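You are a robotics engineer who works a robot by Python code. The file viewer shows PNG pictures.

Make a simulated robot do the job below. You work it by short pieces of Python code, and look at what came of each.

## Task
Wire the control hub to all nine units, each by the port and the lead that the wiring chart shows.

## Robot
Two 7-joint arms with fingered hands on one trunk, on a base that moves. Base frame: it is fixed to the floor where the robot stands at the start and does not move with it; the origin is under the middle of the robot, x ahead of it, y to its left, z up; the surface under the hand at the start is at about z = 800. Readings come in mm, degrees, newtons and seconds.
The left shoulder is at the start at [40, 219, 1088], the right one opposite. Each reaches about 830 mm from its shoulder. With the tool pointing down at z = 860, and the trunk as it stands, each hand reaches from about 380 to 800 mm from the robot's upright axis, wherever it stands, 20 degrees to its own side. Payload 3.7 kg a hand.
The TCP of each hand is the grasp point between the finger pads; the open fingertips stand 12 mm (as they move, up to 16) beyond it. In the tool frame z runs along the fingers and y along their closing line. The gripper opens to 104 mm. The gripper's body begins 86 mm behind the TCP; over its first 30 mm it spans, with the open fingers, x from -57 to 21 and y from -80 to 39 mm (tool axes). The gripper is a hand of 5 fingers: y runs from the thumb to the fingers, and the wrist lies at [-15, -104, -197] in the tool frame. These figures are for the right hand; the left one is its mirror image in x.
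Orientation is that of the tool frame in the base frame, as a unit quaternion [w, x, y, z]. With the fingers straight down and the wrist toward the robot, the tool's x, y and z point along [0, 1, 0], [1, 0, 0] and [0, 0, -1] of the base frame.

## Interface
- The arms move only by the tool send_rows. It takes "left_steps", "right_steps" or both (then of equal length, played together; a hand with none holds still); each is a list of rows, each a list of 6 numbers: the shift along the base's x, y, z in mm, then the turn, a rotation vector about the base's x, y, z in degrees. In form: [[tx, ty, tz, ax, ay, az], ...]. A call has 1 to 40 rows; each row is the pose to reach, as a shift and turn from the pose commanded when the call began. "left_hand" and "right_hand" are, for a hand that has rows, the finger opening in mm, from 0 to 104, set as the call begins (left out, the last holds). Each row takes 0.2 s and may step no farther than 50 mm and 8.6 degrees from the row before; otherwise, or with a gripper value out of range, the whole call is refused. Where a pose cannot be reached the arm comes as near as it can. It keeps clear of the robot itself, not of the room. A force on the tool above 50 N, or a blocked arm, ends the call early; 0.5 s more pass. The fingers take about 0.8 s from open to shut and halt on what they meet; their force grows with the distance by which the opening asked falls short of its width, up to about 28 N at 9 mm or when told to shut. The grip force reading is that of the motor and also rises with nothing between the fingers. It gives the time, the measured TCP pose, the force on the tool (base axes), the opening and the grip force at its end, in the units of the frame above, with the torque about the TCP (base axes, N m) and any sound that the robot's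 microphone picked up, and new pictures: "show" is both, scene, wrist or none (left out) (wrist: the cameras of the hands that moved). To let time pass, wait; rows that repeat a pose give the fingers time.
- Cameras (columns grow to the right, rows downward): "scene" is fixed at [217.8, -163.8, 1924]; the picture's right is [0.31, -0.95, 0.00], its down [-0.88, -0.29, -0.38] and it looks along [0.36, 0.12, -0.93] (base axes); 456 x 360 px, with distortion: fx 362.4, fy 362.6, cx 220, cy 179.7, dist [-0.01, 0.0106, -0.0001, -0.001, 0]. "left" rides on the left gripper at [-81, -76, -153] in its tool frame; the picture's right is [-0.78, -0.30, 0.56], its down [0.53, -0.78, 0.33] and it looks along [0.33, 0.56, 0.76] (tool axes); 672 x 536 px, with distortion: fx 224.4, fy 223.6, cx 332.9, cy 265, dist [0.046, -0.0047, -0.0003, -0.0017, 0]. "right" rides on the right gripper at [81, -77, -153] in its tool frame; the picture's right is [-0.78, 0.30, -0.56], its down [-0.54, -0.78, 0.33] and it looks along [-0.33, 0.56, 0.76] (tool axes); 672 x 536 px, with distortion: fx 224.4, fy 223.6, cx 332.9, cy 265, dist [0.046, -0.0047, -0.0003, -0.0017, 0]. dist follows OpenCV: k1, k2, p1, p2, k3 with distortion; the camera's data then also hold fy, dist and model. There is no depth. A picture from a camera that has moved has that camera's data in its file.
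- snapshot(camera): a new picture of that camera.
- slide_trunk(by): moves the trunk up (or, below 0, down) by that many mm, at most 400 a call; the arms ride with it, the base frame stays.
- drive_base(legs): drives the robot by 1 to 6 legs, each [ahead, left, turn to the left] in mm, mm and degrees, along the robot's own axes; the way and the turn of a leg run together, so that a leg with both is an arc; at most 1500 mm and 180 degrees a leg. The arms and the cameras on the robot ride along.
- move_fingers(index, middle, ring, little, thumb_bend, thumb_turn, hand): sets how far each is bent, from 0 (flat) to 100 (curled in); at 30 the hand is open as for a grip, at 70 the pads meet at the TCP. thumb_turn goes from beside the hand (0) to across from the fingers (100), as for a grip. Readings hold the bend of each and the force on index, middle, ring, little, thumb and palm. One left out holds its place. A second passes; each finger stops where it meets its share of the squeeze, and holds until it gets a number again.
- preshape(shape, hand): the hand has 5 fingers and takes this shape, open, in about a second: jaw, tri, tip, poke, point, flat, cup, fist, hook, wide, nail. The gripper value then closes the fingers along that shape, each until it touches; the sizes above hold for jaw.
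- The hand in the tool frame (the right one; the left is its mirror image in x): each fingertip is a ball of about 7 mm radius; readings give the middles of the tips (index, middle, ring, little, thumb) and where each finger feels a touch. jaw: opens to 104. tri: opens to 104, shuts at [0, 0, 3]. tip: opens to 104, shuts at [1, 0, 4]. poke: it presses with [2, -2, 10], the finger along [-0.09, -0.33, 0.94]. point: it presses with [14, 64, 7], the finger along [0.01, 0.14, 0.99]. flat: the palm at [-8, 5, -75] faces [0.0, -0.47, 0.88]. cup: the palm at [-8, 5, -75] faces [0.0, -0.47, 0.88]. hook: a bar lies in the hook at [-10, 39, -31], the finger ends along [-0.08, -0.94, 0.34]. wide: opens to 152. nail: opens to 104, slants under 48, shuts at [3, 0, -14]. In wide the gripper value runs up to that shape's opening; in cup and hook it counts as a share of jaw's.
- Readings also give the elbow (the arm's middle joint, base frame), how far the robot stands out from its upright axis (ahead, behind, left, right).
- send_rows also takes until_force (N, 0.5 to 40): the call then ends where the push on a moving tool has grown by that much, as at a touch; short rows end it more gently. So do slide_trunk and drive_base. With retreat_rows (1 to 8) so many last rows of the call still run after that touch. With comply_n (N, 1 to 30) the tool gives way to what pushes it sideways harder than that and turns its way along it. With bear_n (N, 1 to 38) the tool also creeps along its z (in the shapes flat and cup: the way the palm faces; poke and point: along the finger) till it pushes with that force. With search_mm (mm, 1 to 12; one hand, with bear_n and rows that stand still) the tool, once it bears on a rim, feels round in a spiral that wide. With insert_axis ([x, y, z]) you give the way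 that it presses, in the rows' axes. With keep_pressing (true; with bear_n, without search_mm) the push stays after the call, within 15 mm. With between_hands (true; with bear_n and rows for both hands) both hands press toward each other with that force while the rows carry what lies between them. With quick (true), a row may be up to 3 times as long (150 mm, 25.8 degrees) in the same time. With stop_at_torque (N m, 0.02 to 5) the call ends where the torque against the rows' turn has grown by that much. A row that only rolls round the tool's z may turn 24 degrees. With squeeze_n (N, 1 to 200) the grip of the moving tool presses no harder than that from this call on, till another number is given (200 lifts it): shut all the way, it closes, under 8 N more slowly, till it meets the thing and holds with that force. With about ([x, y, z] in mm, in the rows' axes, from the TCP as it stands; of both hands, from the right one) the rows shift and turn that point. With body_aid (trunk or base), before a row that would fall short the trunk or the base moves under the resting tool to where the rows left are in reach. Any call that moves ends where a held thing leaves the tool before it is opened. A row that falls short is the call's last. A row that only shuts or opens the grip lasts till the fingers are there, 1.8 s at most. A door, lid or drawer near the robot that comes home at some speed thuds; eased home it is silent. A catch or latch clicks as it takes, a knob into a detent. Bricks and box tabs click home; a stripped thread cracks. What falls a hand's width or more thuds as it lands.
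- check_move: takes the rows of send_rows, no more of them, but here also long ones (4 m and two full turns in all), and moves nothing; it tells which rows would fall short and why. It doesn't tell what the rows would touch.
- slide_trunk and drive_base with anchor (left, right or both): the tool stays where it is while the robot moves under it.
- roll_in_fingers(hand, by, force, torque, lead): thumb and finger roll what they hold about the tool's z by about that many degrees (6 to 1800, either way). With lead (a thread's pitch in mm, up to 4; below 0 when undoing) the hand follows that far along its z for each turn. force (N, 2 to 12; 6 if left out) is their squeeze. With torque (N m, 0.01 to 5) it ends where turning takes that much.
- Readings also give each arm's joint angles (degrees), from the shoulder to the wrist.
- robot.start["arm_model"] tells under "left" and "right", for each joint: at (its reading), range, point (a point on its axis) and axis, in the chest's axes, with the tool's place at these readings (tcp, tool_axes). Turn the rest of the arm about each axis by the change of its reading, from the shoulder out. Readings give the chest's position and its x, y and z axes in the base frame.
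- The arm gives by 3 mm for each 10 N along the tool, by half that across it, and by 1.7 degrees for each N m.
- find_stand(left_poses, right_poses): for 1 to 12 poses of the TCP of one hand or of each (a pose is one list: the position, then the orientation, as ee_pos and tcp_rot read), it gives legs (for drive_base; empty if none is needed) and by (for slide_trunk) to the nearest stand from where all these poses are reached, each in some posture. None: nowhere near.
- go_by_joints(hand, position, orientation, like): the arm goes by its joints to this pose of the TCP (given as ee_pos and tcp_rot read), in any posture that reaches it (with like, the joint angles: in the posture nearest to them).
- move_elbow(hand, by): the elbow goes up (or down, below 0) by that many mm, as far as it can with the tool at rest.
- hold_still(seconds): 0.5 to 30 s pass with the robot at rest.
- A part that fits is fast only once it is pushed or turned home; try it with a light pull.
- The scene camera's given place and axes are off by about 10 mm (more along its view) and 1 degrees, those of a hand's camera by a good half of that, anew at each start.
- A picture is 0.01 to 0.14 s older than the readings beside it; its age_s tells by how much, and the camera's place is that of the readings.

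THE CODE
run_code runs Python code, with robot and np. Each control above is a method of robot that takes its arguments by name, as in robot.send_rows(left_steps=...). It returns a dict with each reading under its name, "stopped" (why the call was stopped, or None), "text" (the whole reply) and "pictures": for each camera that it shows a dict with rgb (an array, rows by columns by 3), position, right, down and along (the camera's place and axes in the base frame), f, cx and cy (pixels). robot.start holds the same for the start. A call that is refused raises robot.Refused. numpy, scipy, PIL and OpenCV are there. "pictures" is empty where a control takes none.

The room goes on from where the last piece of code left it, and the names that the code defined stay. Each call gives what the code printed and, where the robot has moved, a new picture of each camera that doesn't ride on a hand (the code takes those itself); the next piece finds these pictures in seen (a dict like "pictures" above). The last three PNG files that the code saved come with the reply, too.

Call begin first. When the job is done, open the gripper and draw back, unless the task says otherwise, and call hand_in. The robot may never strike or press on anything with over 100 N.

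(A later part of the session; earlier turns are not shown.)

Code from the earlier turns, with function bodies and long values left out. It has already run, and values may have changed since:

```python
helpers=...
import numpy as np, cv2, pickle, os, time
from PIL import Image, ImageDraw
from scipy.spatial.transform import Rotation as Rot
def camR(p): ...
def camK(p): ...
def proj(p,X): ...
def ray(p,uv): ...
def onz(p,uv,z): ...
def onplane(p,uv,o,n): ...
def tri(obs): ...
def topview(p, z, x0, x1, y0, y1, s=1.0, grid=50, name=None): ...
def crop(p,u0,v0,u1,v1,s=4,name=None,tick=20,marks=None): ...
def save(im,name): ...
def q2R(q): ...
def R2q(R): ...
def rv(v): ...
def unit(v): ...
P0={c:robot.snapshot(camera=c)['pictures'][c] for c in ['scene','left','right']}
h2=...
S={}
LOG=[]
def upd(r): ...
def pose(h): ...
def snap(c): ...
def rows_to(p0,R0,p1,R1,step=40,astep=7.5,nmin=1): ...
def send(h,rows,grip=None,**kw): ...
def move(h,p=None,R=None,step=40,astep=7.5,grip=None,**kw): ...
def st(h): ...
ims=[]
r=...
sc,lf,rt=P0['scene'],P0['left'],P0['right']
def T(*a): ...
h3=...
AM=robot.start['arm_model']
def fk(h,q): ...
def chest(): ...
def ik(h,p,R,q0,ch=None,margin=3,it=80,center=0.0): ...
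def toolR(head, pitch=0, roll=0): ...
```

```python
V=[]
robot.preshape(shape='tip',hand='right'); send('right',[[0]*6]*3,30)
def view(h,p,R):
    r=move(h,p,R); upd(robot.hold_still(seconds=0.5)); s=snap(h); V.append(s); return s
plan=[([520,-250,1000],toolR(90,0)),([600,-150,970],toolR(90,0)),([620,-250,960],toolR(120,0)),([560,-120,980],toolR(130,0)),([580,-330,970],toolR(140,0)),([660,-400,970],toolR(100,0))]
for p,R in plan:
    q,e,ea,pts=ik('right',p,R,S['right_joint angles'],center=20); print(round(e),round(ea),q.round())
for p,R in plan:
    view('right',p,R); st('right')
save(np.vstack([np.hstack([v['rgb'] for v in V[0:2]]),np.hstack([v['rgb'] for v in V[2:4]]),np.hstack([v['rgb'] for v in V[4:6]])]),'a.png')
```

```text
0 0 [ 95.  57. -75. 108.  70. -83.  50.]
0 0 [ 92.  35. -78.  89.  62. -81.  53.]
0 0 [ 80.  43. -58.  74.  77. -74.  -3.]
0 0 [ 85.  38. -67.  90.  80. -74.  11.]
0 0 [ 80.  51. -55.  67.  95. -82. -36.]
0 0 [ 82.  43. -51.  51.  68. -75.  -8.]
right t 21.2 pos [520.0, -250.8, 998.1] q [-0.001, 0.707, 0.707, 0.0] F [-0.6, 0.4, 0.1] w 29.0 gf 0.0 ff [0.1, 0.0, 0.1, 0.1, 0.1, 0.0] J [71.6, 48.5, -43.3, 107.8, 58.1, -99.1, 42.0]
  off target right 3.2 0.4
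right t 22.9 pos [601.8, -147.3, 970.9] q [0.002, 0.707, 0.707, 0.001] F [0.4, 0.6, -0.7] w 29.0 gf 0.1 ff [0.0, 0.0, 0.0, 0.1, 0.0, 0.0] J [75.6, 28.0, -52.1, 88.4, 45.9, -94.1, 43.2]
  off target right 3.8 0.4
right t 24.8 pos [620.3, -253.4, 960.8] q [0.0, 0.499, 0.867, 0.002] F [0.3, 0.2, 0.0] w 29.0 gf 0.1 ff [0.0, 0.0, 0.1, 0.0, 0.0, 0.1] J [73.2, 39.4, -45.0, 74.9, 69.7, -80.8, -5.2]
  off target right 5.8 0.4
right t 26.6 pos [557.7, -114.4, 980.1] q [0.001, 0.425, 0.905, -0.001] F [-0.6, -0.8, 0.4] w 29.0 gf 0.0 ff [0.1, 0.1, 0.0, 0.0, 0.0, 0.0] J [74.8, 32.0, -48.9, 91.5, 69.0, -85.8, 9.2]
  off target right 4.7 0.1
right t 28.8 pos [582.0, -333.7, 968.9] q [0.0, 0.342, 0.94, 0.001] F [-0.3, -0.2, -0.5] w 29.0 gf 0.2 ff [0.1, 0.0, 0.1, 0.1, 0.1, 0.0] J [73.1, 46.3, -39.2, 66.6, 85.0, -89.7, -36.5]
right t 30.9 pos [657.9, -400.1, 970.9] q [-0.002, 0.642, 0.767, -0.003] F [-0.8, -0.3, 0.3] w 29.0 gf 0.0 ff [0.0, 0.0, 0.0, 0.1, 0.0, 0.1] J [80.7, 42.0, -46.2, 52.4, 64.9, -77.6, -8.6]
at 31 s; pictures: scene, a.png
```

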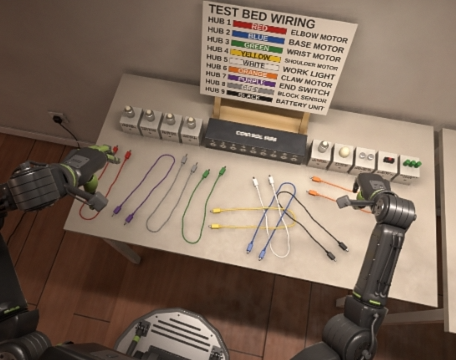

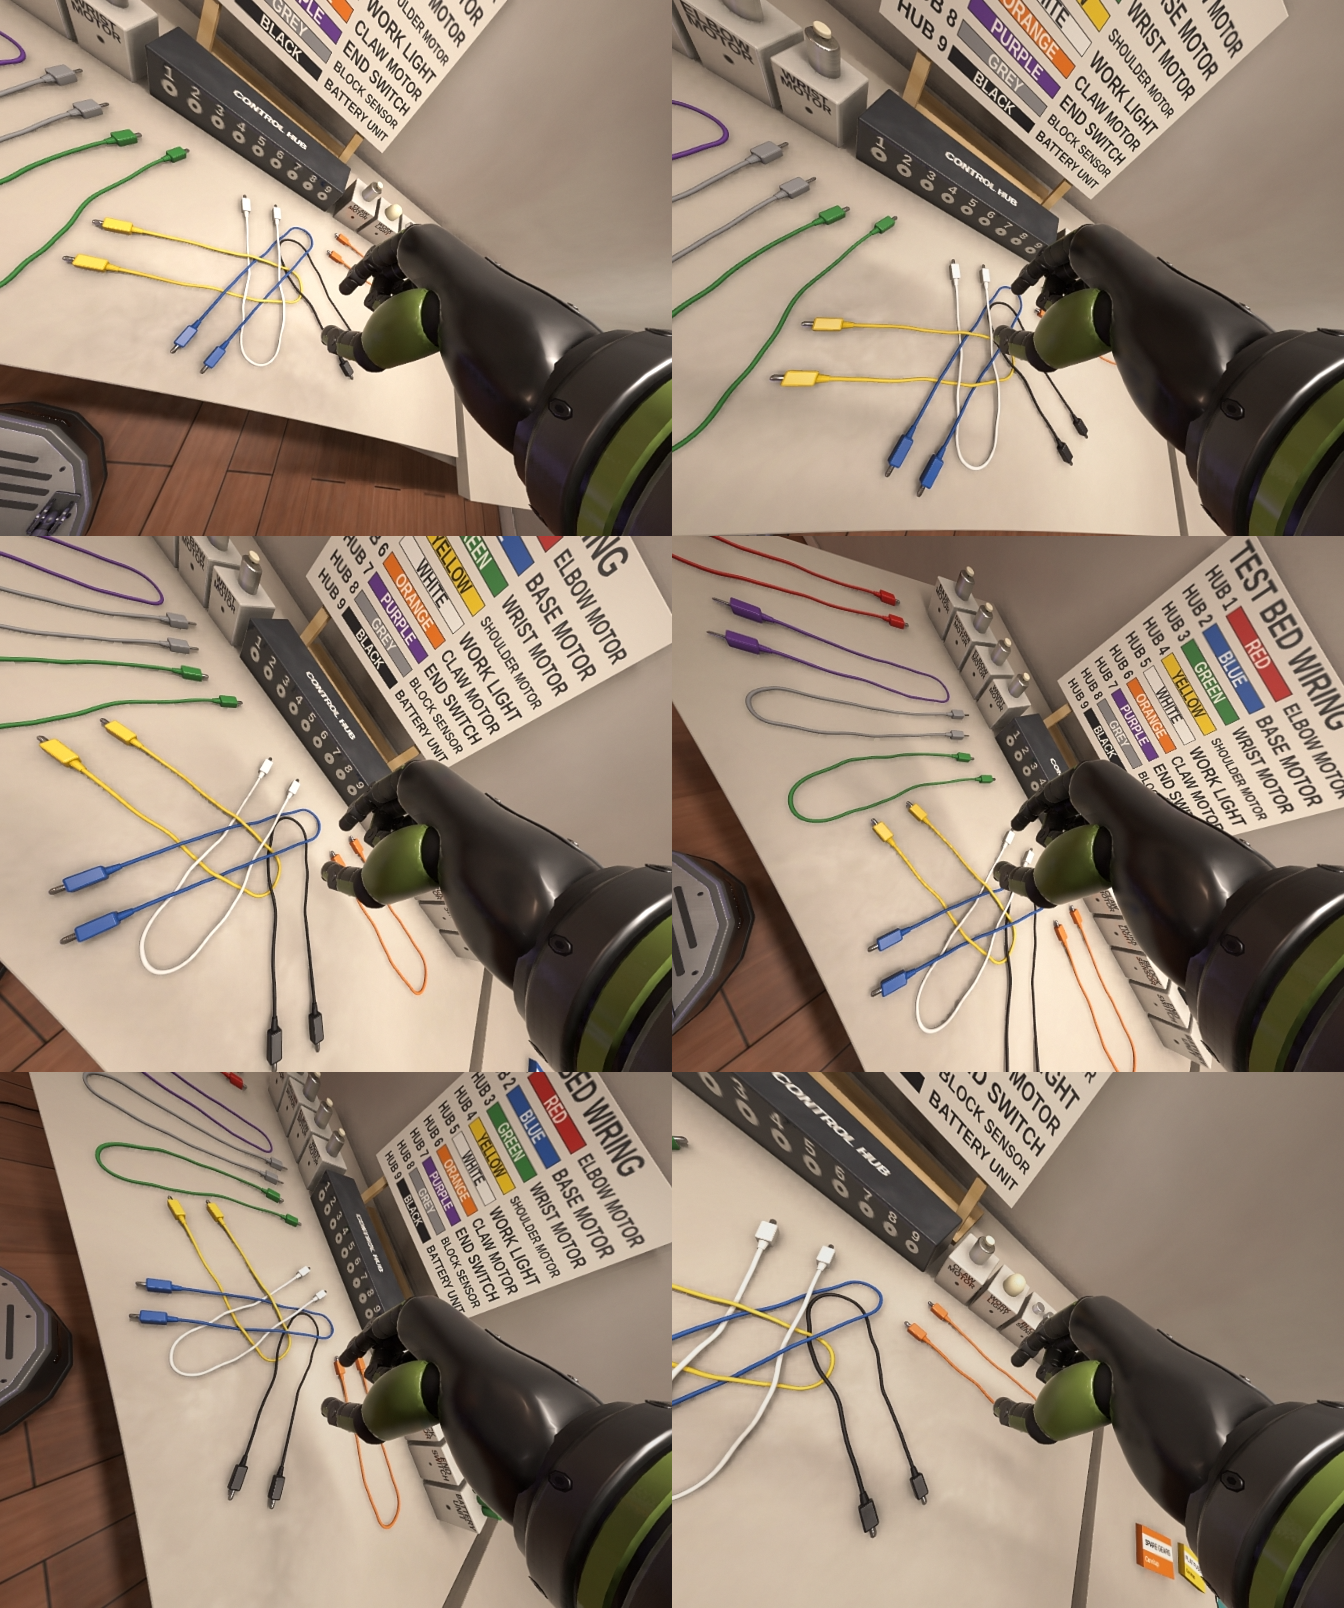

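```python
# nominal mount from the data
def mount(vs):
    ts=[v['tR'].T@(v['position']-v['tp']) for v in vs]
    Rs=Rot.from_matrix([v['tR'].T@camR(v).T for v in vs])
    print(np.array(ts)); print(np.degrees((Rs*Rs.mean().inv()).as_rotvec()))
    return np.mean(ts,0),Rs.mean().as_matrix()
MT={};MR={}
MT['right'],MR['right']=mount(V)
print(MT,MR)
plan=[([640,-520,950],toolR(100,0,-20)),([640,-560,940],toolR(70,10,-30)),([640,-400,930],toolR(80,0,-35)),([640,-260,930],toolR(80,0,-35)),([640,-130,930],toolR(80,0,-35)),([650,-100,940],toolR(55,20,-20)),([660,-280,930],toolR(45,25,-10))]
for p,R in plan:
    q,e,ea,pts=ik('right',p,R,S['right_joint angles'],center=20); print(round(e),round(ea),q.round(),'z',R[:,2],'cam',p+R@MT['right'],R@MR['right'][:,2],pts[3],pts[5])
```

```text
[[  83.42  -76.72 -152.67]
 [  80.79  -76.26 -151.64]
 [  82.21  -76.55 -153.5 ]
 [  81.04  -76.53 -154.64]
 [  82.49  -76.24 -154.29]
 [  82.3   -78.   -154.01]]
[[-0.01 -0.03 -0.08]
 [ 0.14  0.1  -0.08]
 [-0.16 -0.02  0.19]
 [-0.03 -0.    0.09]
 [ 0.15  0.01 -0.04]
 [-0.09 -0.06 -0.06]]
{'right': array([  82.04,  -76.72, -153.46])} {'right': array([[-0.78, -0.54, -0.33],
       [ 0.3 , -0.78,  0.56],
       [-0.56,  0.33,  0.76]])}
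0 0 [ 63.  56. -31.  56.  81. -57. -28.] z [ 0.34  0.06 -0.94] cam [ 503.07 -460.84 1067.97] [ 0.83 -0.19 -0.53] [ 211.17 -478.27 1016.84] [ 479.51 -563.48 1099.63]
0 0 [ 50.  65. -34.  71.  57. -34.  22.] z [ 0.52 -0.01 -0.85] cam [ 518.39 -458.11 1044.86] [ 0.76 -0.49 -0.42] [ 161.76 -501.57 1004.6 ] [ 448.19 -542.32 1053.73]
0 0 [ 45.  59. -38.  97.  20. -46.  51.] z [ 0.56 -0.1  -0.82] cam [ 505.68 -293.01 1011.7 ] [ 0.82 -0.48 -0.31] [ 173.71 -485.41  974.71] [ 441.72 -380.26 1031.64]
0 0 [ 52.  44. -48. 104.   6. -66.  60.] z [ 0.56 -0.1  -0.82] cam [ 505.68 -153.01 1011.7 ] [ 0.82 -0.48 -0.31] [ 234.12 -430.69  949.38] [ 441.72 -240.27 1031.63]
0 0 [ 57.  26. -56. 101.  -4. -79.  64.] z [ 0.56 -0.1  -0.82] cam [ 505.68  -23.01 1011.7 ] [ 0.82 -0.48 -0.31] [ 290.96 -342.89  935.23] [ 441.72 -110.28 1031.63]
0 0 [ 68.  20. -61.  91.  10. -91.  89.] z [ 0.46  0.1  -0.88] cam [ 556.8    -4.7  1075.64] [ 0.63 -0.51 -0.59] [ 325.41 -311.72  980.91] [ 472.33  -75.19 1073.59]
0 0 [ 65.  42. -54.  90.  27. -79.  88.] z [ 0.41  0.19 -0.89] cam [ 591.96 -198.52 1087.79] [ 0.5  -0.48 -0.72] [ 270.25 -418.51  994.32] [ 497.53 -254.66 1081.64]
at 31 s; pictures: none, as the robot has not moved
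```

```python
for i in range(4):
    upd(robot.hold_still(seconds=0.5)); r=robot.snapshot(camera='right'); p=r['pictures']['right']
    print(S['right_ee_pos'],S['right_tcp_rot'],p['position'],p['along'],p['age_s'],list(r.keys()))
for i in range(3):
    r=send('right',[[0]*6],show='wrist'); p=r['pictures']['right']; tp,tR=pose('right')
    print(S['right_ee_pos'],S['right_tcp_rot'],p['position'],p['along'],tR.T@(p['position']-tp))
def view(h,p,R):
    r=move(h,p,R); a=pose(h)[0]; r=send(h,[[0]*6]*2,show='wrist'); s=dict(r['pictures'][h]); s['cam']=h; s['tp'],s['tR']=pose(h); V.append(s); print(a-p,s['tp']-p,s['tR'].T@(s['position']-s['tp'])); return s
for p,R in plan:
    view('right',p,R)
def sheet(vs,name,n=2):
    ims=[v['rgb'] if isinstance(v,dict) else v for v in vs]
    while len(ims)%n: ims.append(np.zeros_like(ims[0]))
    save(np.vstack([np.hstack(ims[i:i+n]) for i in range(0,len(ims),n)]),name)
sheet(V[6:10],'a.png');sheet(V[10:13],'b.png')
```

```text
[657.9, -400.2, 971.1] [-0.001, 0.641, 0.767, -0.003] [ 567.5 -332.6 1125.6] [ 0.6  -0.23 -0.76] 0.023 ['stopped', 'text', 'taken', 'pictures']
[657.8, -400.2, 971.1] [-0.002, 0.642, 0.767, -0.002] [ 567.5 -332.6 1125.6] [ 0.6  -0.23 -0.76] 0.032 ['stopped', 'text', 'taken', 'pictures']
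[657.8, -400.1, 971.1] [-0.001, 0.641, 0.768, -0.002] [ 567.5 -332.6 1125.5] [ 0.6  -0.23 -0.76] 0.042 ['stopped', 'text', 'taken', 'pictures']
[657.9, -400.1, 971.1] [-0.001, 0.641, 0.768, -0.002] [ 567.6 -332.5 1125.5] [ 0.6  -0.23 -0.76] 0.018 ['stopped', 'text', 'taken', 'pictures']
[657.9, -400.1, 971.1] [-0.001, 0.641, 0.768, -0.002] [ 567.6 -332.5 1125.6] [ 0.6  -0.23 -0.76] [  82.5   -77.43 -154.25]
[657.9, -400.1, 971.1] [-0.001, 0.641, 0.768, -0.002] [ 567.6 -332.5 1125.5] [ 0.6  -0.23 -0.76] [  82.5   -77.43 -154.15]
[657.8, -400.1, 971.1] [-0.001, 0.641, 0.768, -0.002] [ 567.6 -332.5 1125.5] [ 0.6  -0.23 -0.76] [  82.48  -77.33 -154.15]
  off target right 3.2 0.3
[ 3.1 -0.5 -0.7] [3.6 2.5 0.2] [  83.13  -76.75 -153.29]
  off target right 3.6 0.3
[-2.2 -2.8 -0.7] [-2.3 -2.3 -1.7] [  82.09  -76.56 -152.73]
[ 1.  -1.2  2.1] [ 1.  -1.4  2.2] [  81.8   -76.99 -153.25]
  off target right 5.1 0.3
[-2.8  1.6 -3.9] [-2.8  1.7 -4. ] [  82.35  -78.07 -152.48]
  off target right 4.8 0.3
[3.6 0.8 3. ] [3.  0.3 3. ] [  83.17  -77.77 -153.3 ]
[-0.6 -1.7  0. ] [-0.6 -1.5  0.1] [  82.8   -78.01 -154.25]
  off target right 5.0 0.3
[-3.6 -1.6 -3.1] [-3.7 -1.4 -2.9] [  81.14  -76.9  -153.78]
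at 50 s; pictures: scene, a.png, b.png
```

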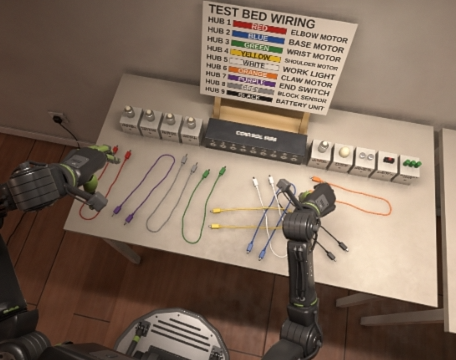

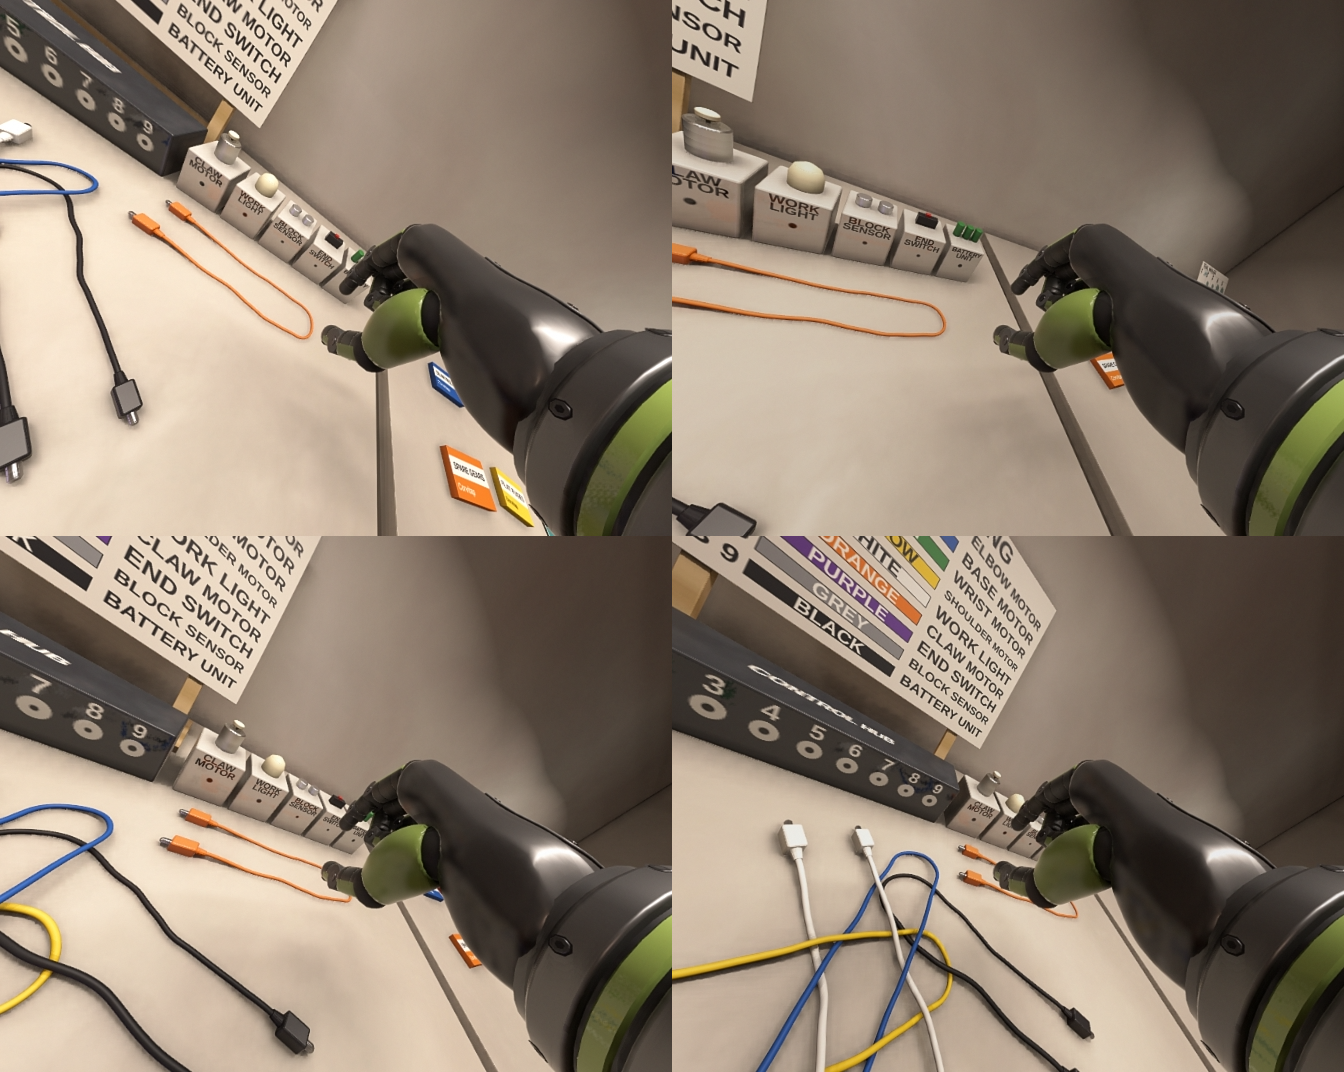

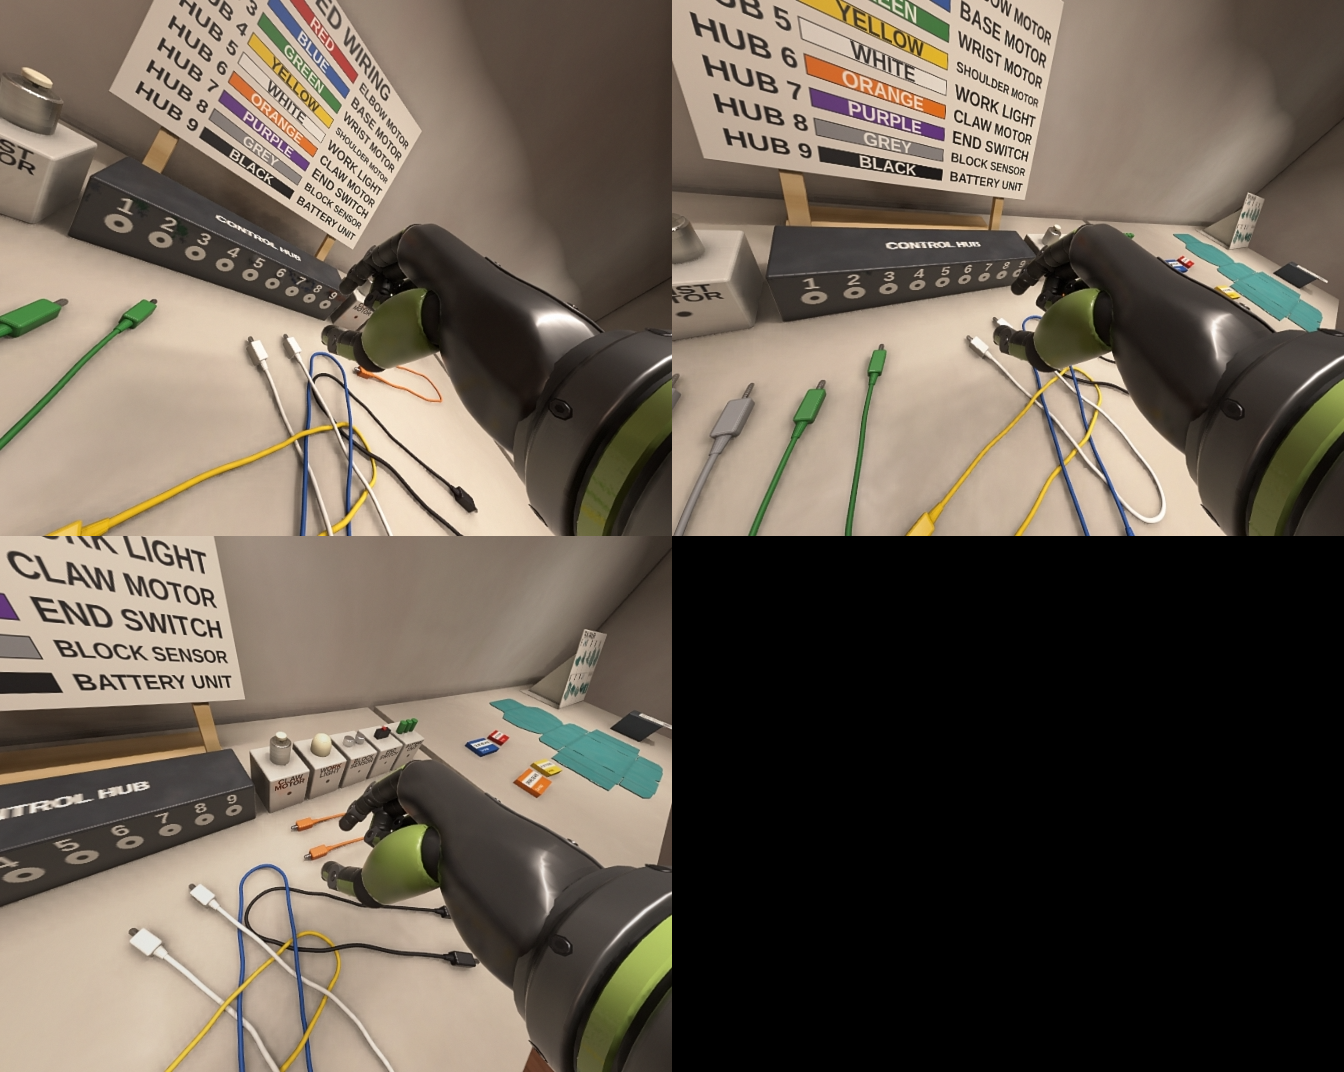

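```python
h4=r'''
from scipy.optimize import least_squares
def planeview(p,o,eu,ev,u0,u1,v0,v1,s=2.):
    us=u0+np.arange(int((u1-u0)*s))/s; vs=v0+np.arange(int((v1-v0)*s))/s
    X=np.asarray(o,float)+us[None,:,None]*np.asarray(eu)+vs[:,None,None]*np.asarray(ev)
    uv=proj(p,X).astype(np.float32)
    im=cv2.remap(p['rgb'],uv[...,0],uv[...,1],cv2.INTER_CUBIC)
    return im,uv
'''
open('h4.py','w').write(h4); exec(h4)
a=np.radians(6.5); N=np.array([np.cos(a),np.sin(a),0]); L=np.array([-np.sin(a),np.cos(a),0]); Z=np.array([0,0,1.])
ims=[]
for i,v in enumerate(V):
    im,uv=planeview(v,[772,46,800],-L,-Z,-360,720,-90,20,1.2); cv2.putText(im,str(i),(5,20),0,.6,(255,255,0),2); ims.append(im)
save(np.vstack(ims),'a.png')
```

```text
at 50 s; pictures: a.png
```

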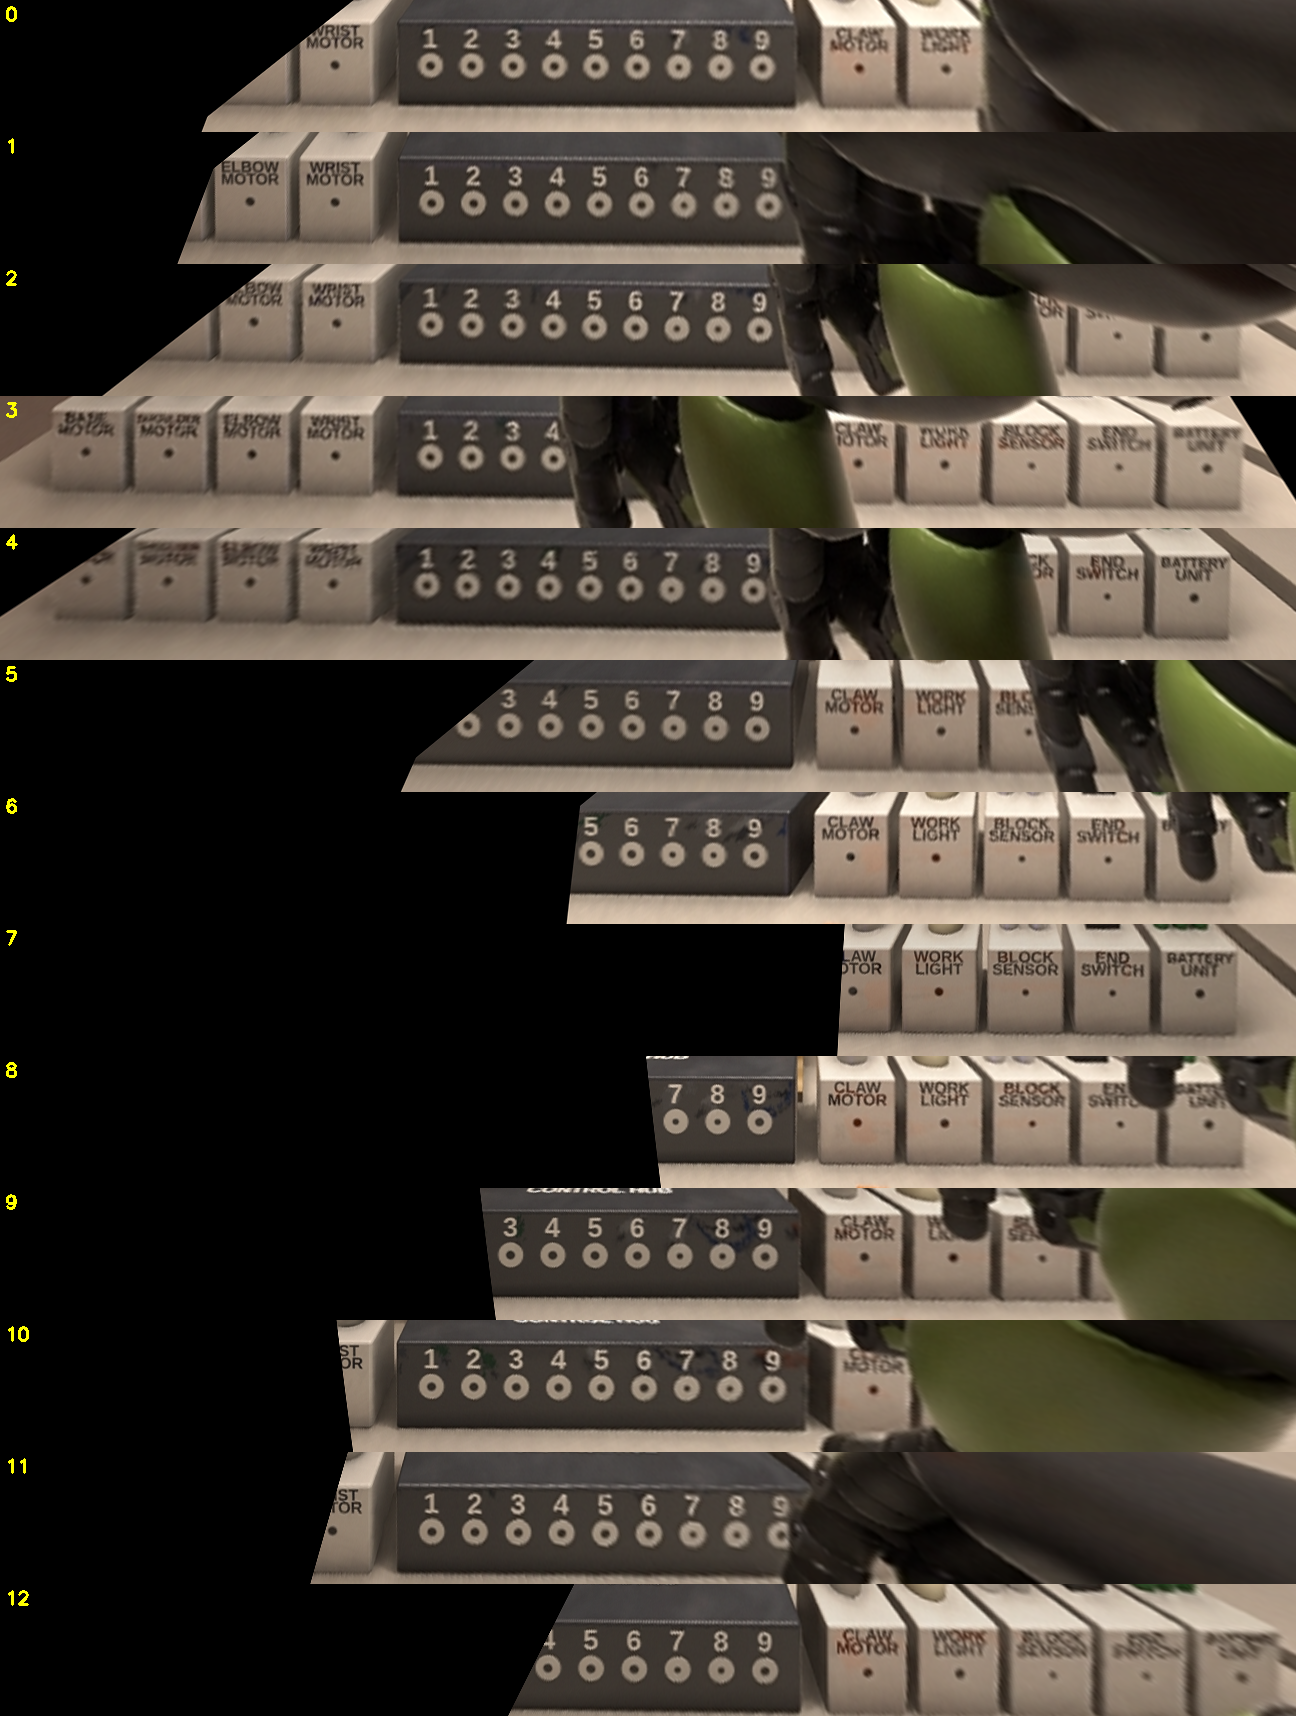

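```python
h5=r'''
from scipy import ndimage as ndi
names=['base','shoulder','elbow','wrist']+['h%d'%i for i in range(1,10)]+['claw','light','sensor','switch','battery']
def findhole(p,X,rad=12,s=4.,dbg=False):
    W=rad+12
    im,uv=planeview(p,X,-L,-Z,-W,W,-W,W,s)
    ok=(uv[...,0]>1)&(uv[...,0]<p['rgb'].shape[1]-2)&(uv[...,1]>1)&(uv[...,1]<p['rgb'].shape[0]-2)
    g=im.astype(np.float32).mean(2)
    c=cv2.GaussianBlur(g,(0,0),1.3*s)
    ring=[]
    for t in np.arange(12)*np.pi/6:
        ring.append(ndi.shift(cv2.GaussianBlur(g,(0,0),.7*s),(6.3*s*np.sin(t),6.3*s*np.cos(t)),order=1,mode='nearest'))
    ring=np.array(ring); sc=(ring.min(0)-c)/(ring.mean(0)+5)
    yy,xx=np.mgrid[:g.shape[0],:g.shape[1]]
    m=(np.hypot(yy-W*s,xx-W*s)<rad*s)&(cv2.erode(ok.astype(np.uint8),np.ones((int(14*s),int(14*s))))>0)
    sc[~m]=-1
    y,x=np.unravel_index(sc.argmax(),sc.shape); best=sc[y,x]
    if best<0.12 or ring[:,y,x].mean()<85: return None
    bg=np.median(ring[:,y,x])
    for _ in range(4):
        w=np.clip(bg-g-0.25*(bg-c[int(y),int(x)]),0,None)*(np.hypot(yy-y,xx-x)<5.5*s)
        y=(w*yy).sum()/w.sum();x=(w*xx).sum()/w.sum()
    Xh=np.asarray(X)-L*(x/s-W)-Z*(y/s-W)
    return proj(p,Xh),float(best),Xh
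'''
open('h5.py','w').write(h5); exec(h5)
upx=[86,169,252,335]+[430+i*41.6 for i in range(9)]+[858,944,1030,1116,1203]
PX0={n:np.array([772,46,800])-L*(u/1.2-360)+Z*(37-max(0,u-430)*0.004) for n,u in zip(names,upx)}
OBS=[]
for i,v in enumerate(V):
    got=[]
    for n in names:
        r=findhole(v,PX0[n],13)
        if r: OBS.append((i,n,r[0])); got.append(n)
    print(i,got)
def adj(v,m,d=None):
    # m: mount correction in the camera's frame (mm, deg); d: per view correction in the base frame
    R=camR(v).T; t=v['position']+R@m[:3]; R=R@rv(m[3:])
    if d is not None: t=t+d[:3]; R=rv(d[3:])@R
    w=dict(v); w['position']=t; w['right'],w['down'],w['along']=R.T; return w
def bundle(OBS,V,pts0,free=True,m0=np.zeros(6)):
    ns=list(pts0); idx={n:i for i,n in enumerate(ns)}
    byv={}
    for i,n,uv in OBS: byv.setdefault(i,[]).append((idx[n],uv))
    byv={i:(np.array([a for a,b in o]),np.array([b for a,b in o])) for i,o in byv.items()}
    x0=np.r_[m0,np.zeros(6*len(V)),np.array([pts0[n] for n in ns]).ravel()]
    def res(x,raw=False):
        m=x[:6];d=x[6:6+6*len(V)].reshape(-1,6);P=x[6+6*len(V):].reshape(-1,3)
        r=[(proj(adj(V[i],m,d[i]),P[a])-b).ravel()/0.3 for i,(a,b) in byv.items()]
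        if raw: return {i:x.reshape(-1,2)*.3 for i,x in zip(byv,r)}
        return np.concatenate(r+[(d/np.array([1.4]*3+[.15]*3)).ravel(),m/np.array([6]*3+[.7]*3),((P-x0[6+6*len(V):].reshape(-1,3))/200).ravel()])
    s=least_squares(res,x0,loss='soft_l1',f_scale=2,x_scale='jac',max_nfev=60)
    x=s.x; C=np.linalg.inv(s.jac.T@s.jac)
    return x[:6],x[6:6+6*len(V)].reshape(-1,6),dict(zip(ns,x[6+6*len(V):].reshape(-1,3))),res(x,True),np.sqrt(np.diag(C))
m,d,PX,rr,sd=bundle(OBS,V,PX0)
print(m,sd[:6]);print(d)
for i in rr: print(i,np.linalg.norm(rr[i],axis=1))
for n in names: print(n,PX[n])
```

```text
0 ['wrist', 'h1', 'h2', 'h3', 'h4', 'h5', 'h6', 'h7', 'h8', 'h9', 'claw', 'light']
1 ['elbow', 'wrist', 'h1', 'h2', 'h3', 'h4', 'h5', 'h6', 'h7', 'h8', 'h9']
2 ['elbow', 'wrist', 'h1', 'h2', 'h3', 'h4', 'h5', 'h6', 'h7', 'h8', 'h9', 'switch', 'battery']
3 ['base', 'shoulder', 'elbow', 'wrist', 'h1', 'h2', 'h3', 'h4', 'claw', 'light', 'sensor', 'switch', 'battery']
4 ['base', 'shoulder', 'elbow', 'wrist', 'h1', 'h2', 'h3', 'h4', 'h5', 'h6', 'h7', 'h8', 'h9', 'switch', 'battery']
5 ['h3', 'h4', 'h5', 'h6', 'h7', 'h8', 'h9', 'claw', 'light', 'sensor']
6 ['h5', 'h6', 'h7', 'h8', 'h9', 'claw', 'light', 'sensor', 'switch']
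7 ['claw', 'light', 'sensor', 'switch', 'battery']
8 ['h7', 'h8', 'h9', 'claw', 'light', 'sensor', 'switch', 'battery']
9 ['h3', 'h4', 'h5', 'h6', 'h7', 'h8', 'h9', 'claw', 'light', 'sensor']
10 ['h1', 'h2', 'h3', 'h4', 'h5', 'h6', 'h7', 'h8', 'h9', 'claw']
11 ['h1', 'h2', 'h3', 'h4']
12 ['light', 'sensor', 'battery']
[-2.52 -3.73 -1.55 -0.33 -0.66 -0.63] [1.33 1.86 2.07 0.12 0.18 0.18]
[[ -0.42  -0.62   0.84  -0.05  -0.03  -0.05]
 [ -0.31   0.26   1.29  -0.02  -0.04  -0.01]
 [ -0.88   0.55   0.4   -0.05   0.02   0.05]
 [ -0.19  -0.08  -0.29   0.01   0.03  -0.01]
 [  0.45  -1.    -0.18   0.01  -0.01  -0.03]
 [  0.1    0.5   -0.05  -0.02  -0.01   0.04]
 [ -0.64  -0.52   1.01  -0.06  -0.03   0.07]
 [ -0.46   1.36   0.28  -0.01  -0.     0.12]
 [ -0.04   1.49   0.24  -0.02  -0.02   0.05]
 [  1.85   0.54  -0.02  -0.02  -0.06   0.03]
 [  1.22   0.1   -0.81  -0.02  -0.     0.08]
 [  0.94   0.35   0.23   0.02  -0.05   0.01]
 [ -1.35  -9.4  -15.52   0.36   0.29  -0.24]]
0 [0.03 0.07 0.05 0.1  0.06 0.06 0.05 0.03 0.04 0.07 0.1  0.03]
1 [0.04 0.03 0.04 0.17 0.07 0.05 0.05 0.1  0.01 0.05 0.08]
2 [0.01 0.01 0.03 0.05 0.03 0.04 0.02 0.07 0.06 0.06 0.04 0.03 0.04]
3 [0.03 0.   0.11 0.   0.03 0.03 0.17 0.06 0.02 0.24 0.04 0.07 0.13]
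4 [0.03 0.   0.02 0.03 0.04 0.04 0.11 0.03 0.03 0.04 0.07 0.06 0.13 0.03 0.07]
5 [0.01 0.02 0.01 0.02 0.02 0.03 0.02 0.1  0.03 0.08]
6 [0.03 0.01 0.06 0.01 0.03 0.06 0.07 0.14 0.05]
7 [0.01 0.15 0.07 0.04 0.12]
8 [0.05 0.03 0.06 0.07 0.2  0.07 0.05 0.13]
9 [0.08 0.02 0.04 0.05 0.01 0.03 0.07 0.06 0.17 0.18]
10 [0.08 0.06 0.02 0.02 0.09 0.02 0.03 0.03 0.07 0.06]
11 [0.06 0.03 0.06 0.05]
12 [4.32 1.03 0.56]
base [729.01 336.15 838.07]
shoulder [736.45 266.53 838.52]
elbow [744.68 198.16 838.17]
wrist [752.54 129.   838.11]
h1 [761.15  50.62 838.29]
h2 [764.87  16.84 838.48]
h3 [768.53 -16.85 838.58]
h4 [772.32 -50.52 838.62]
h5 [776.22 -84.16 838.54]
h6 [ 780.05 -117.85  838.55]
h7 [ 783.85 -151.56  838.46]
h8 [ 787.78 -185.25  838.39]
h9 [ 791.54 -218.95  838.45]
claw [ 800.74 -297.4   838.21]
light [ 808.75 -366.83  837.97]
sensor [ 816.62 -436.63  838.35]
switch [ 824.04 -506.03  838.5 ]
battery [ 831.57 -575.42  838.97]
at 50 s; pictures: none, as the robot has not moved
```

```python
dd=d.copy(); dd[12]=0
VA=[adj(v,m,dd[i]) for i,v in enumerate(V)]
OBS=[]
for i,v in enumerate(VA):
    for n in names:
        r=findhole(v,PX[n],5)
        if r: OBS.append((i,n,r[0]))
# chart plane
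LL,_=tri([(VA[10],(109.5,91)),(VA[11],(703-672,157)),(VA[3],(1057-672,679-536))]);print(LL,_)
LR,_=tri([(VA[10],(350,247)),(VA[11],(1026-672,198)),(VA[0],(391,151)),(VA[9],(978-672,748-536))]);print(LR,_)
UR,_=tri([(VA[10],(421,131)),(VA[9],(1057-672,610-536)),(VA[4],(674,1238-1072))]);print(UR,_)
eu=unit(LR-LL); ev=-(UR-LR); ev=unit(ev-eu*(ev@eu))
ims=[planeview(v,LL,eu,ev,-10,430,-320,10,1.5)[0] for v in VA]
sheet([cv2.resize(i,None,fx=.5,fy=.5) for i in ims],'a.png',4)
```

```text
[894.49 140.19 908.61] [1.64, 0.08, 0.63]
[ 969.43 -289.34  903.82] [2.1, 3.68, 4.19, 3.87]
[1023.57 -260.21 1178.2 ] [3.21, 3.62, 13.07]
at 50 s; pictures: a.png
```

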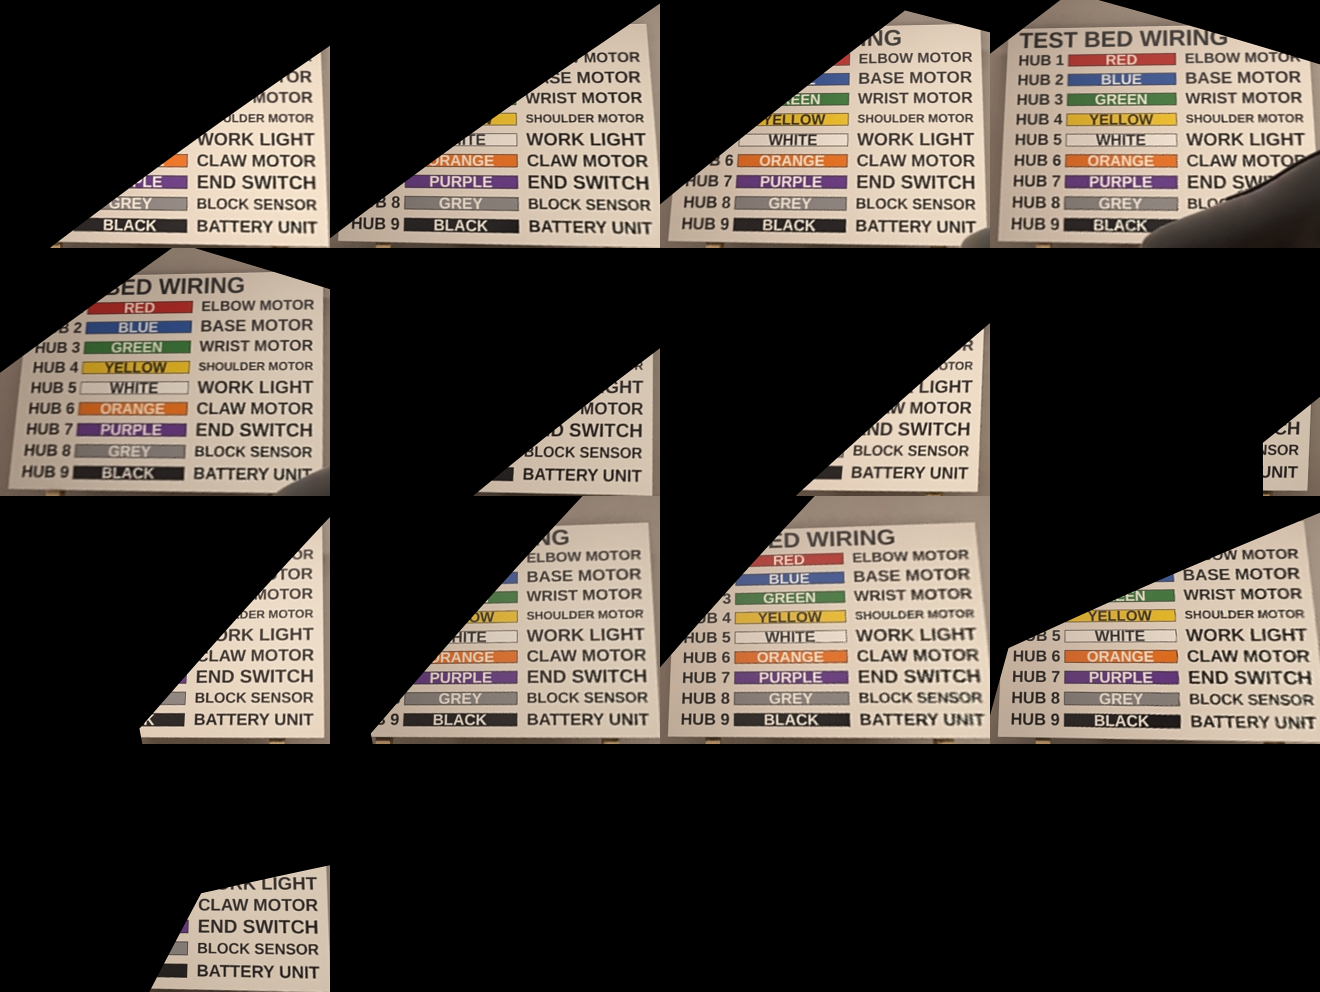

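```python
def chartobs(VA,LL,eu,ev,srch=14):
    s=2.; W=[planeview(v,LL,eu,ev,-10,430,-320,10,s) for v in VA]
    G=[cv2.GaussianBlur(w[0].astype(np.float32).mean(2),(0,0),1.5) for w in W]
    OK=[(w[1][...,0]>1)&(w[1][...,0]<670)&(w[1][...,1]>1)&(w[1][...,1]<534) for w in W]
    obs=[];pts={}
    hw=32;hh=26;sr=int(srch*s)
    for y in range(120,620,84):
        for x in [80,130,250,420,500,580,660,740]:
            ref=[i for i in [3,10,4,11] if OK[i][y-hh:y+hh+1,x-hw:x+hw+1].all() and G[i][y-hh:y+hh+1,x-hw:x+hw+1].mean()>110]
            if not ref: continue
            t=G[ref[0]][y-hh:y+hh+1,x-hw:x+hw+1]
            o=[]
            for i in range(len(VA)):
                y0=max(0,y-hh-sr);x0=max(0,x-hw-sr)
                c=cv2.matchTemplate(G[i][y0:y+hh+sr+1,x0:x+hw+sr+1],t,cv2.TM_CCOEFF_NORMED)
                c[~np.isfinite(c)]=0
                a,b=np.unravel_index(c.argmax(),c.shape)
                if c[a,b]<0.88 or a in(0,c.shape[0]-1) or b in(0,c.shape[1]-1): continue
                if not OK[i][y0+a:y0+a+2*hh+1,x0+b:x0+b+2*hw+1].all(): continue
                da=.5*(c[a-1,b]-c[a+1,b])/(c[a-1,b]-2*c[a,b]+c[a+1,b]);db=.5*(c[a,b-1]-c[a,b+1])/(c[a,b-1]-2*c[a,b]+c[a,b+1])
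                X=LL+eu*((x0+b+db+hw)/s-10)+ev*((y0+a+da+hh)/s-320)
                o.append((i,f'c{x}_{y}',proj(VA[i],X)))
            if len(o)>=3: obs+=o; pts[f'c{x}_{y}']=LL+eu*(x/s-10)+ev*(y/s-320)
    return obs,pts
def bundle(OBS,V,pts0,m0=np.zeros(6),sp=.9,sa=.08,px=.15):
    ns=list(pts0); idx={n:i for i,n in enumerate(ns)}
    byv={}
    for i,n,uv in OBS: byv.setdefault(i,[]).append((idx[n],uv))
    byv={i:(np.array([a for a,b in o]),np.array([b for a,b in o])) for i,o in byv.items()}
    x0=np.r_[m0,np.zeros(6*len(V)),np.array([pts0[n] for n in ns]).ravel()]
    def res(x,raw=False):
        m=x[:6];d=x[6:6+6*len(V)].reshape(-1,6);P=x[6+6*len(V):].reshape(-1,3)
        r=[(proj(adj(V[i],m,d[i]),P[a])-b).ravel()/px for i,(a,b) in byv.items()]
        if raw: return {i:x.reshape(-1,2)*px for i,x in zip(byv,r)}
        return np.concatenate(r+[(d/np.array([sp]*3+[sa]*3)).ravel(),m/np.array([6]*3+[.7]*3),((P-x0[6+6*len(V):].reshape(-1,3))/200).ravel()])
    s=least_squares(res,x0,loss='soft_l1',f_scale=2,x_scale='jac',max_nfev=40)
    x=s.x; C=np.linalg.inv(s.jac.T@s.jac)
    return x[:6],x[6:6+6*len(V)].reshape(-1,6),dict(zip(ns,x[6+6*len(V):].reshape(-1,3))),res(x,True),np.sqrt(np.diag(C))
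t0=time.time()
for it in range(2):
    co,cp=chartobs(VA,LL,eu,ev,14 if it==0 else 5)
    m,d,PP,rr,sd=bundle(OBS+co,V,{**{n:PX[n] for n in names},**cp},m)
    print(len(co),m,sd[:6],time.time()-t0)
    VA=[adj(v,m,d[i]) for i,v in enumerate(V)]
    C=np.array([PP[k] for k in cp]); c0=np.median(C,0); nn=np.linalg.svd(C-C.mean(0))[2][2]
    LL=LL-nn*((LL-C.mean(0))@nn); eu=unit(np.cross(nn,Z)); eu*=np.sign(-eu[1]); ev=unit(np.cross(nn,eu)); ev*=-np.sign(ev[2])
    print(nn,LL,((C-C.mean(0))@nn).std())
print(d)
for i in rr: print(i,len(rr[i]),np.median(np.linalg.norm(rr[i],axis=1)).round(2),np.linalg.norm(rr[i],axis=1).max().round(2))
for n in names: print(n,PP[n])
```

```text
222 [-4.85 -1.63 -1.73 -0.22 -0.6  -0.65] [0.65 0.88 1.19 0.05 0.07 0.08] 7.191219091415405
[-0.94 -0.11  0.34] [894.98 140.24 908.43] 1.7183925933457176
230 [-4.82 -1.4  -1.68 -0.2  -0.62 -0.64] [0.65 0.88 1.19 0.05 0.07 0.08] 12.251635551452637
[-0.93 -0.11  0.34] [893.97 140.13 908.8 ] 0.4196065845764365
[[-0.24 -1.27  0.56 -0.04  0.01 -0.07]
 [-0.15 -0.07  0.96 -0.01 -0.03 -0.02]
 [-0.56  0.66 -0.29 -0.03 -0.    0.08]
 [-0.54  0.12 -0.93  0.04 -0.02  0.04]
 [ 0.7  -0.48 -1.01  0.   -0.02  0.01]
 [ 0.99  0.13 -0.64 -0.    0.04  0.  ]
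 [-0.44 -1.06  0.99 -0.05  0.01  0.04]
 [-1.2   0.58  0.33  0.    0.01  0.03]
 [-0.7   0.83  0.53  0.04  0.02  0.01]
 [ 0.75 -0.03  0.5   0.06 -0.01  0.  ]
 [ 0.55  0.3  -0.44  0.01  0.06 -0.03]
 [ 0.13 -0.49 -0.28  0.03 -0.05 -0.06]
 [ 0.7   0.53 -0.25 -0.04 -0.02 -0.01]]
0 22 0.03 0.08
1 29 0.04 1.0
2 41 0.02 0.07
3 46 0.04 0.38
4 52 0.04 2.28
5 12 0.03 0.1
6 12 0.03 0.06
7 5 0.02 0.07
8 15 0.02 0.1
9 33 0.04 1.03
10 47 0.03 3.63
11 36 0.03 0.09
12 15 0.04 0.11
base [727.11 337.66 836.03]
shoulder [734.61 267.72 836.47]
elbow [742.72 198.84 836.19]
wrist [750.83 129.75 835.9 ]
h1 [759.53  51.19 836.08]
h2 [763.44  17.45 836.11]
h3 [767.33 -16.22 835.99]
h4 [771.16 -49.95 836.02]
h5 [775.08 -83.67 835.92]
h6 [ 778.92 -117.46  835.96]
h7 [ 782.77 -151.24  835.88]
h8 [ 786.71 -184.98  835.82]
h9 [ 790.45 -218.74  835.9 ]
claw [ 799.63 -297.31  835.71]
light [ 807.43 -366.86  835.82]
sensor [ 815.45 -436.56  835.78]
switch [ 823.39 -506.17  835.8 ]
battery [ 831.32 -575.88  835.87]
at 50 s; pictures: none, as the robot has not moved
```

```python
MC={'right':m.copy()}
PX={n:PP[n].copy() for n in names}
A=np.array([PX[n] for n in names]); dirv=np.linalg.svd(A-A.mean(0))[2][0]; dirv*=np.sign(dirv[1]); HEAD=np.degrees(np.arctan2(-dirv[0],dirv[1])); print(HEAD)
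a=np.radians(HEAD); N=np.array([np.cos(a),np.sin(a),0]); L=np.array([-np.sin(a),np.cos(a),0])
O=PX['h5'].copy(); O[2]=0
for n in names: print(n,(PX[n]-O)@N,(PX[n]-O)@L)
MT['right'],MR['right']=mount(V)
pickle.dump(dict(MC=MC,PX=PX,MT=MT,MR=MR,HEAD=HEAD),open('cal.pkl','wb'))
ims=[]
for i in [9,10,1,11]:
    ims.append(planeview(VA[i],PX['h3'],-L,-Z,-100,120,-45,50,3)[0])
sheet(ims,'a.png',2)
sheet([topview(VA[i],808,500,750,-330,-100,3,50) for i in [9,12,5,2]],'b.png')
sheet([topview(VA[i],810,640,740,-50,160,3.2,50) for i in [11,1,2,0]]+[topview(VA[i],810,420,520,-290,-80,3.2,50) for i in [2,1,0,4]],'c.png')
```

```text
6.524920668789653
base 0.21505160127475004 424.0522613845575
shoulder -0.27688842102774003 353.70985846955534
elbow -0.05098341455812061 284.35431434910316
wrist 0.15587183182325878 214.78934690439056
h1 -0.12214275736579172 135.74890346062804
h2 -0.07742559778358356 101.79076458420333
h3 -0.030059744342285463 67.89244400082181
h4 -0.06660334996789395 33.94474119999492
h5 0.0 0.0
h6 -0.021701655026882906 -34.01238882253921
h7 -0.04145080826576855 -68.00758456524012
h8 0.038627904913774554 -101.97225535337827
h9 -0.07606912882739209 -135.94148585219745
claw 0.11205235575590572 -215.04476595080126
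light -0.03588071349706435 -285.0347515209279
sensor 0.012070472054229226 -355.194798752657
switch -0.010959392849499962 -425.2481146251493
battery -0.059311076451968356 -495.41320698648326
[[  83.42  -76.72 -152.67]
 [  80.79  -76.26 -151.64]
 [  82.21  -76.55 -153.5 ]
 [  81.04  -76.53 -154.64]
 [  82.49  -76.24 -154.29]
 [  82.3   -78.   -154.01]
 [  83.13  -76.75 -153.29]
 [  82.09  -76.56 -152.73]
 [  81.8   -76.99 -153.25]
 [  82.35  -78.07 -152.48]
 [  83.17  -77.77 -153.3 ]
 [  82.8   -78.01 -154.25]
 [  81.14  -76.9  -153.78]]
[[ 0.01 -0.02 -0.12]
 [ 0.16  0.11 -0.12]
 [-0.14 -0.    0.15]
 [-0.01  0.01  0.05]
 [ 0.17  0.02 -0.08]
 [-0.07 -0.04 -0.1 ]
 [-0.   -0.04  0.16]
 [-0.05  0.01  0.06]
 [-0.06 -0.05  0.07]
 [ 0.01  0.02  0.03]
 [-0.16 -0.04  0.08]
 [ 0.06  0.   -0.1 ]
 [ 0.07  0.03 -0.07]]
at 50 s; pictures: a.png, b.png, c.png
```

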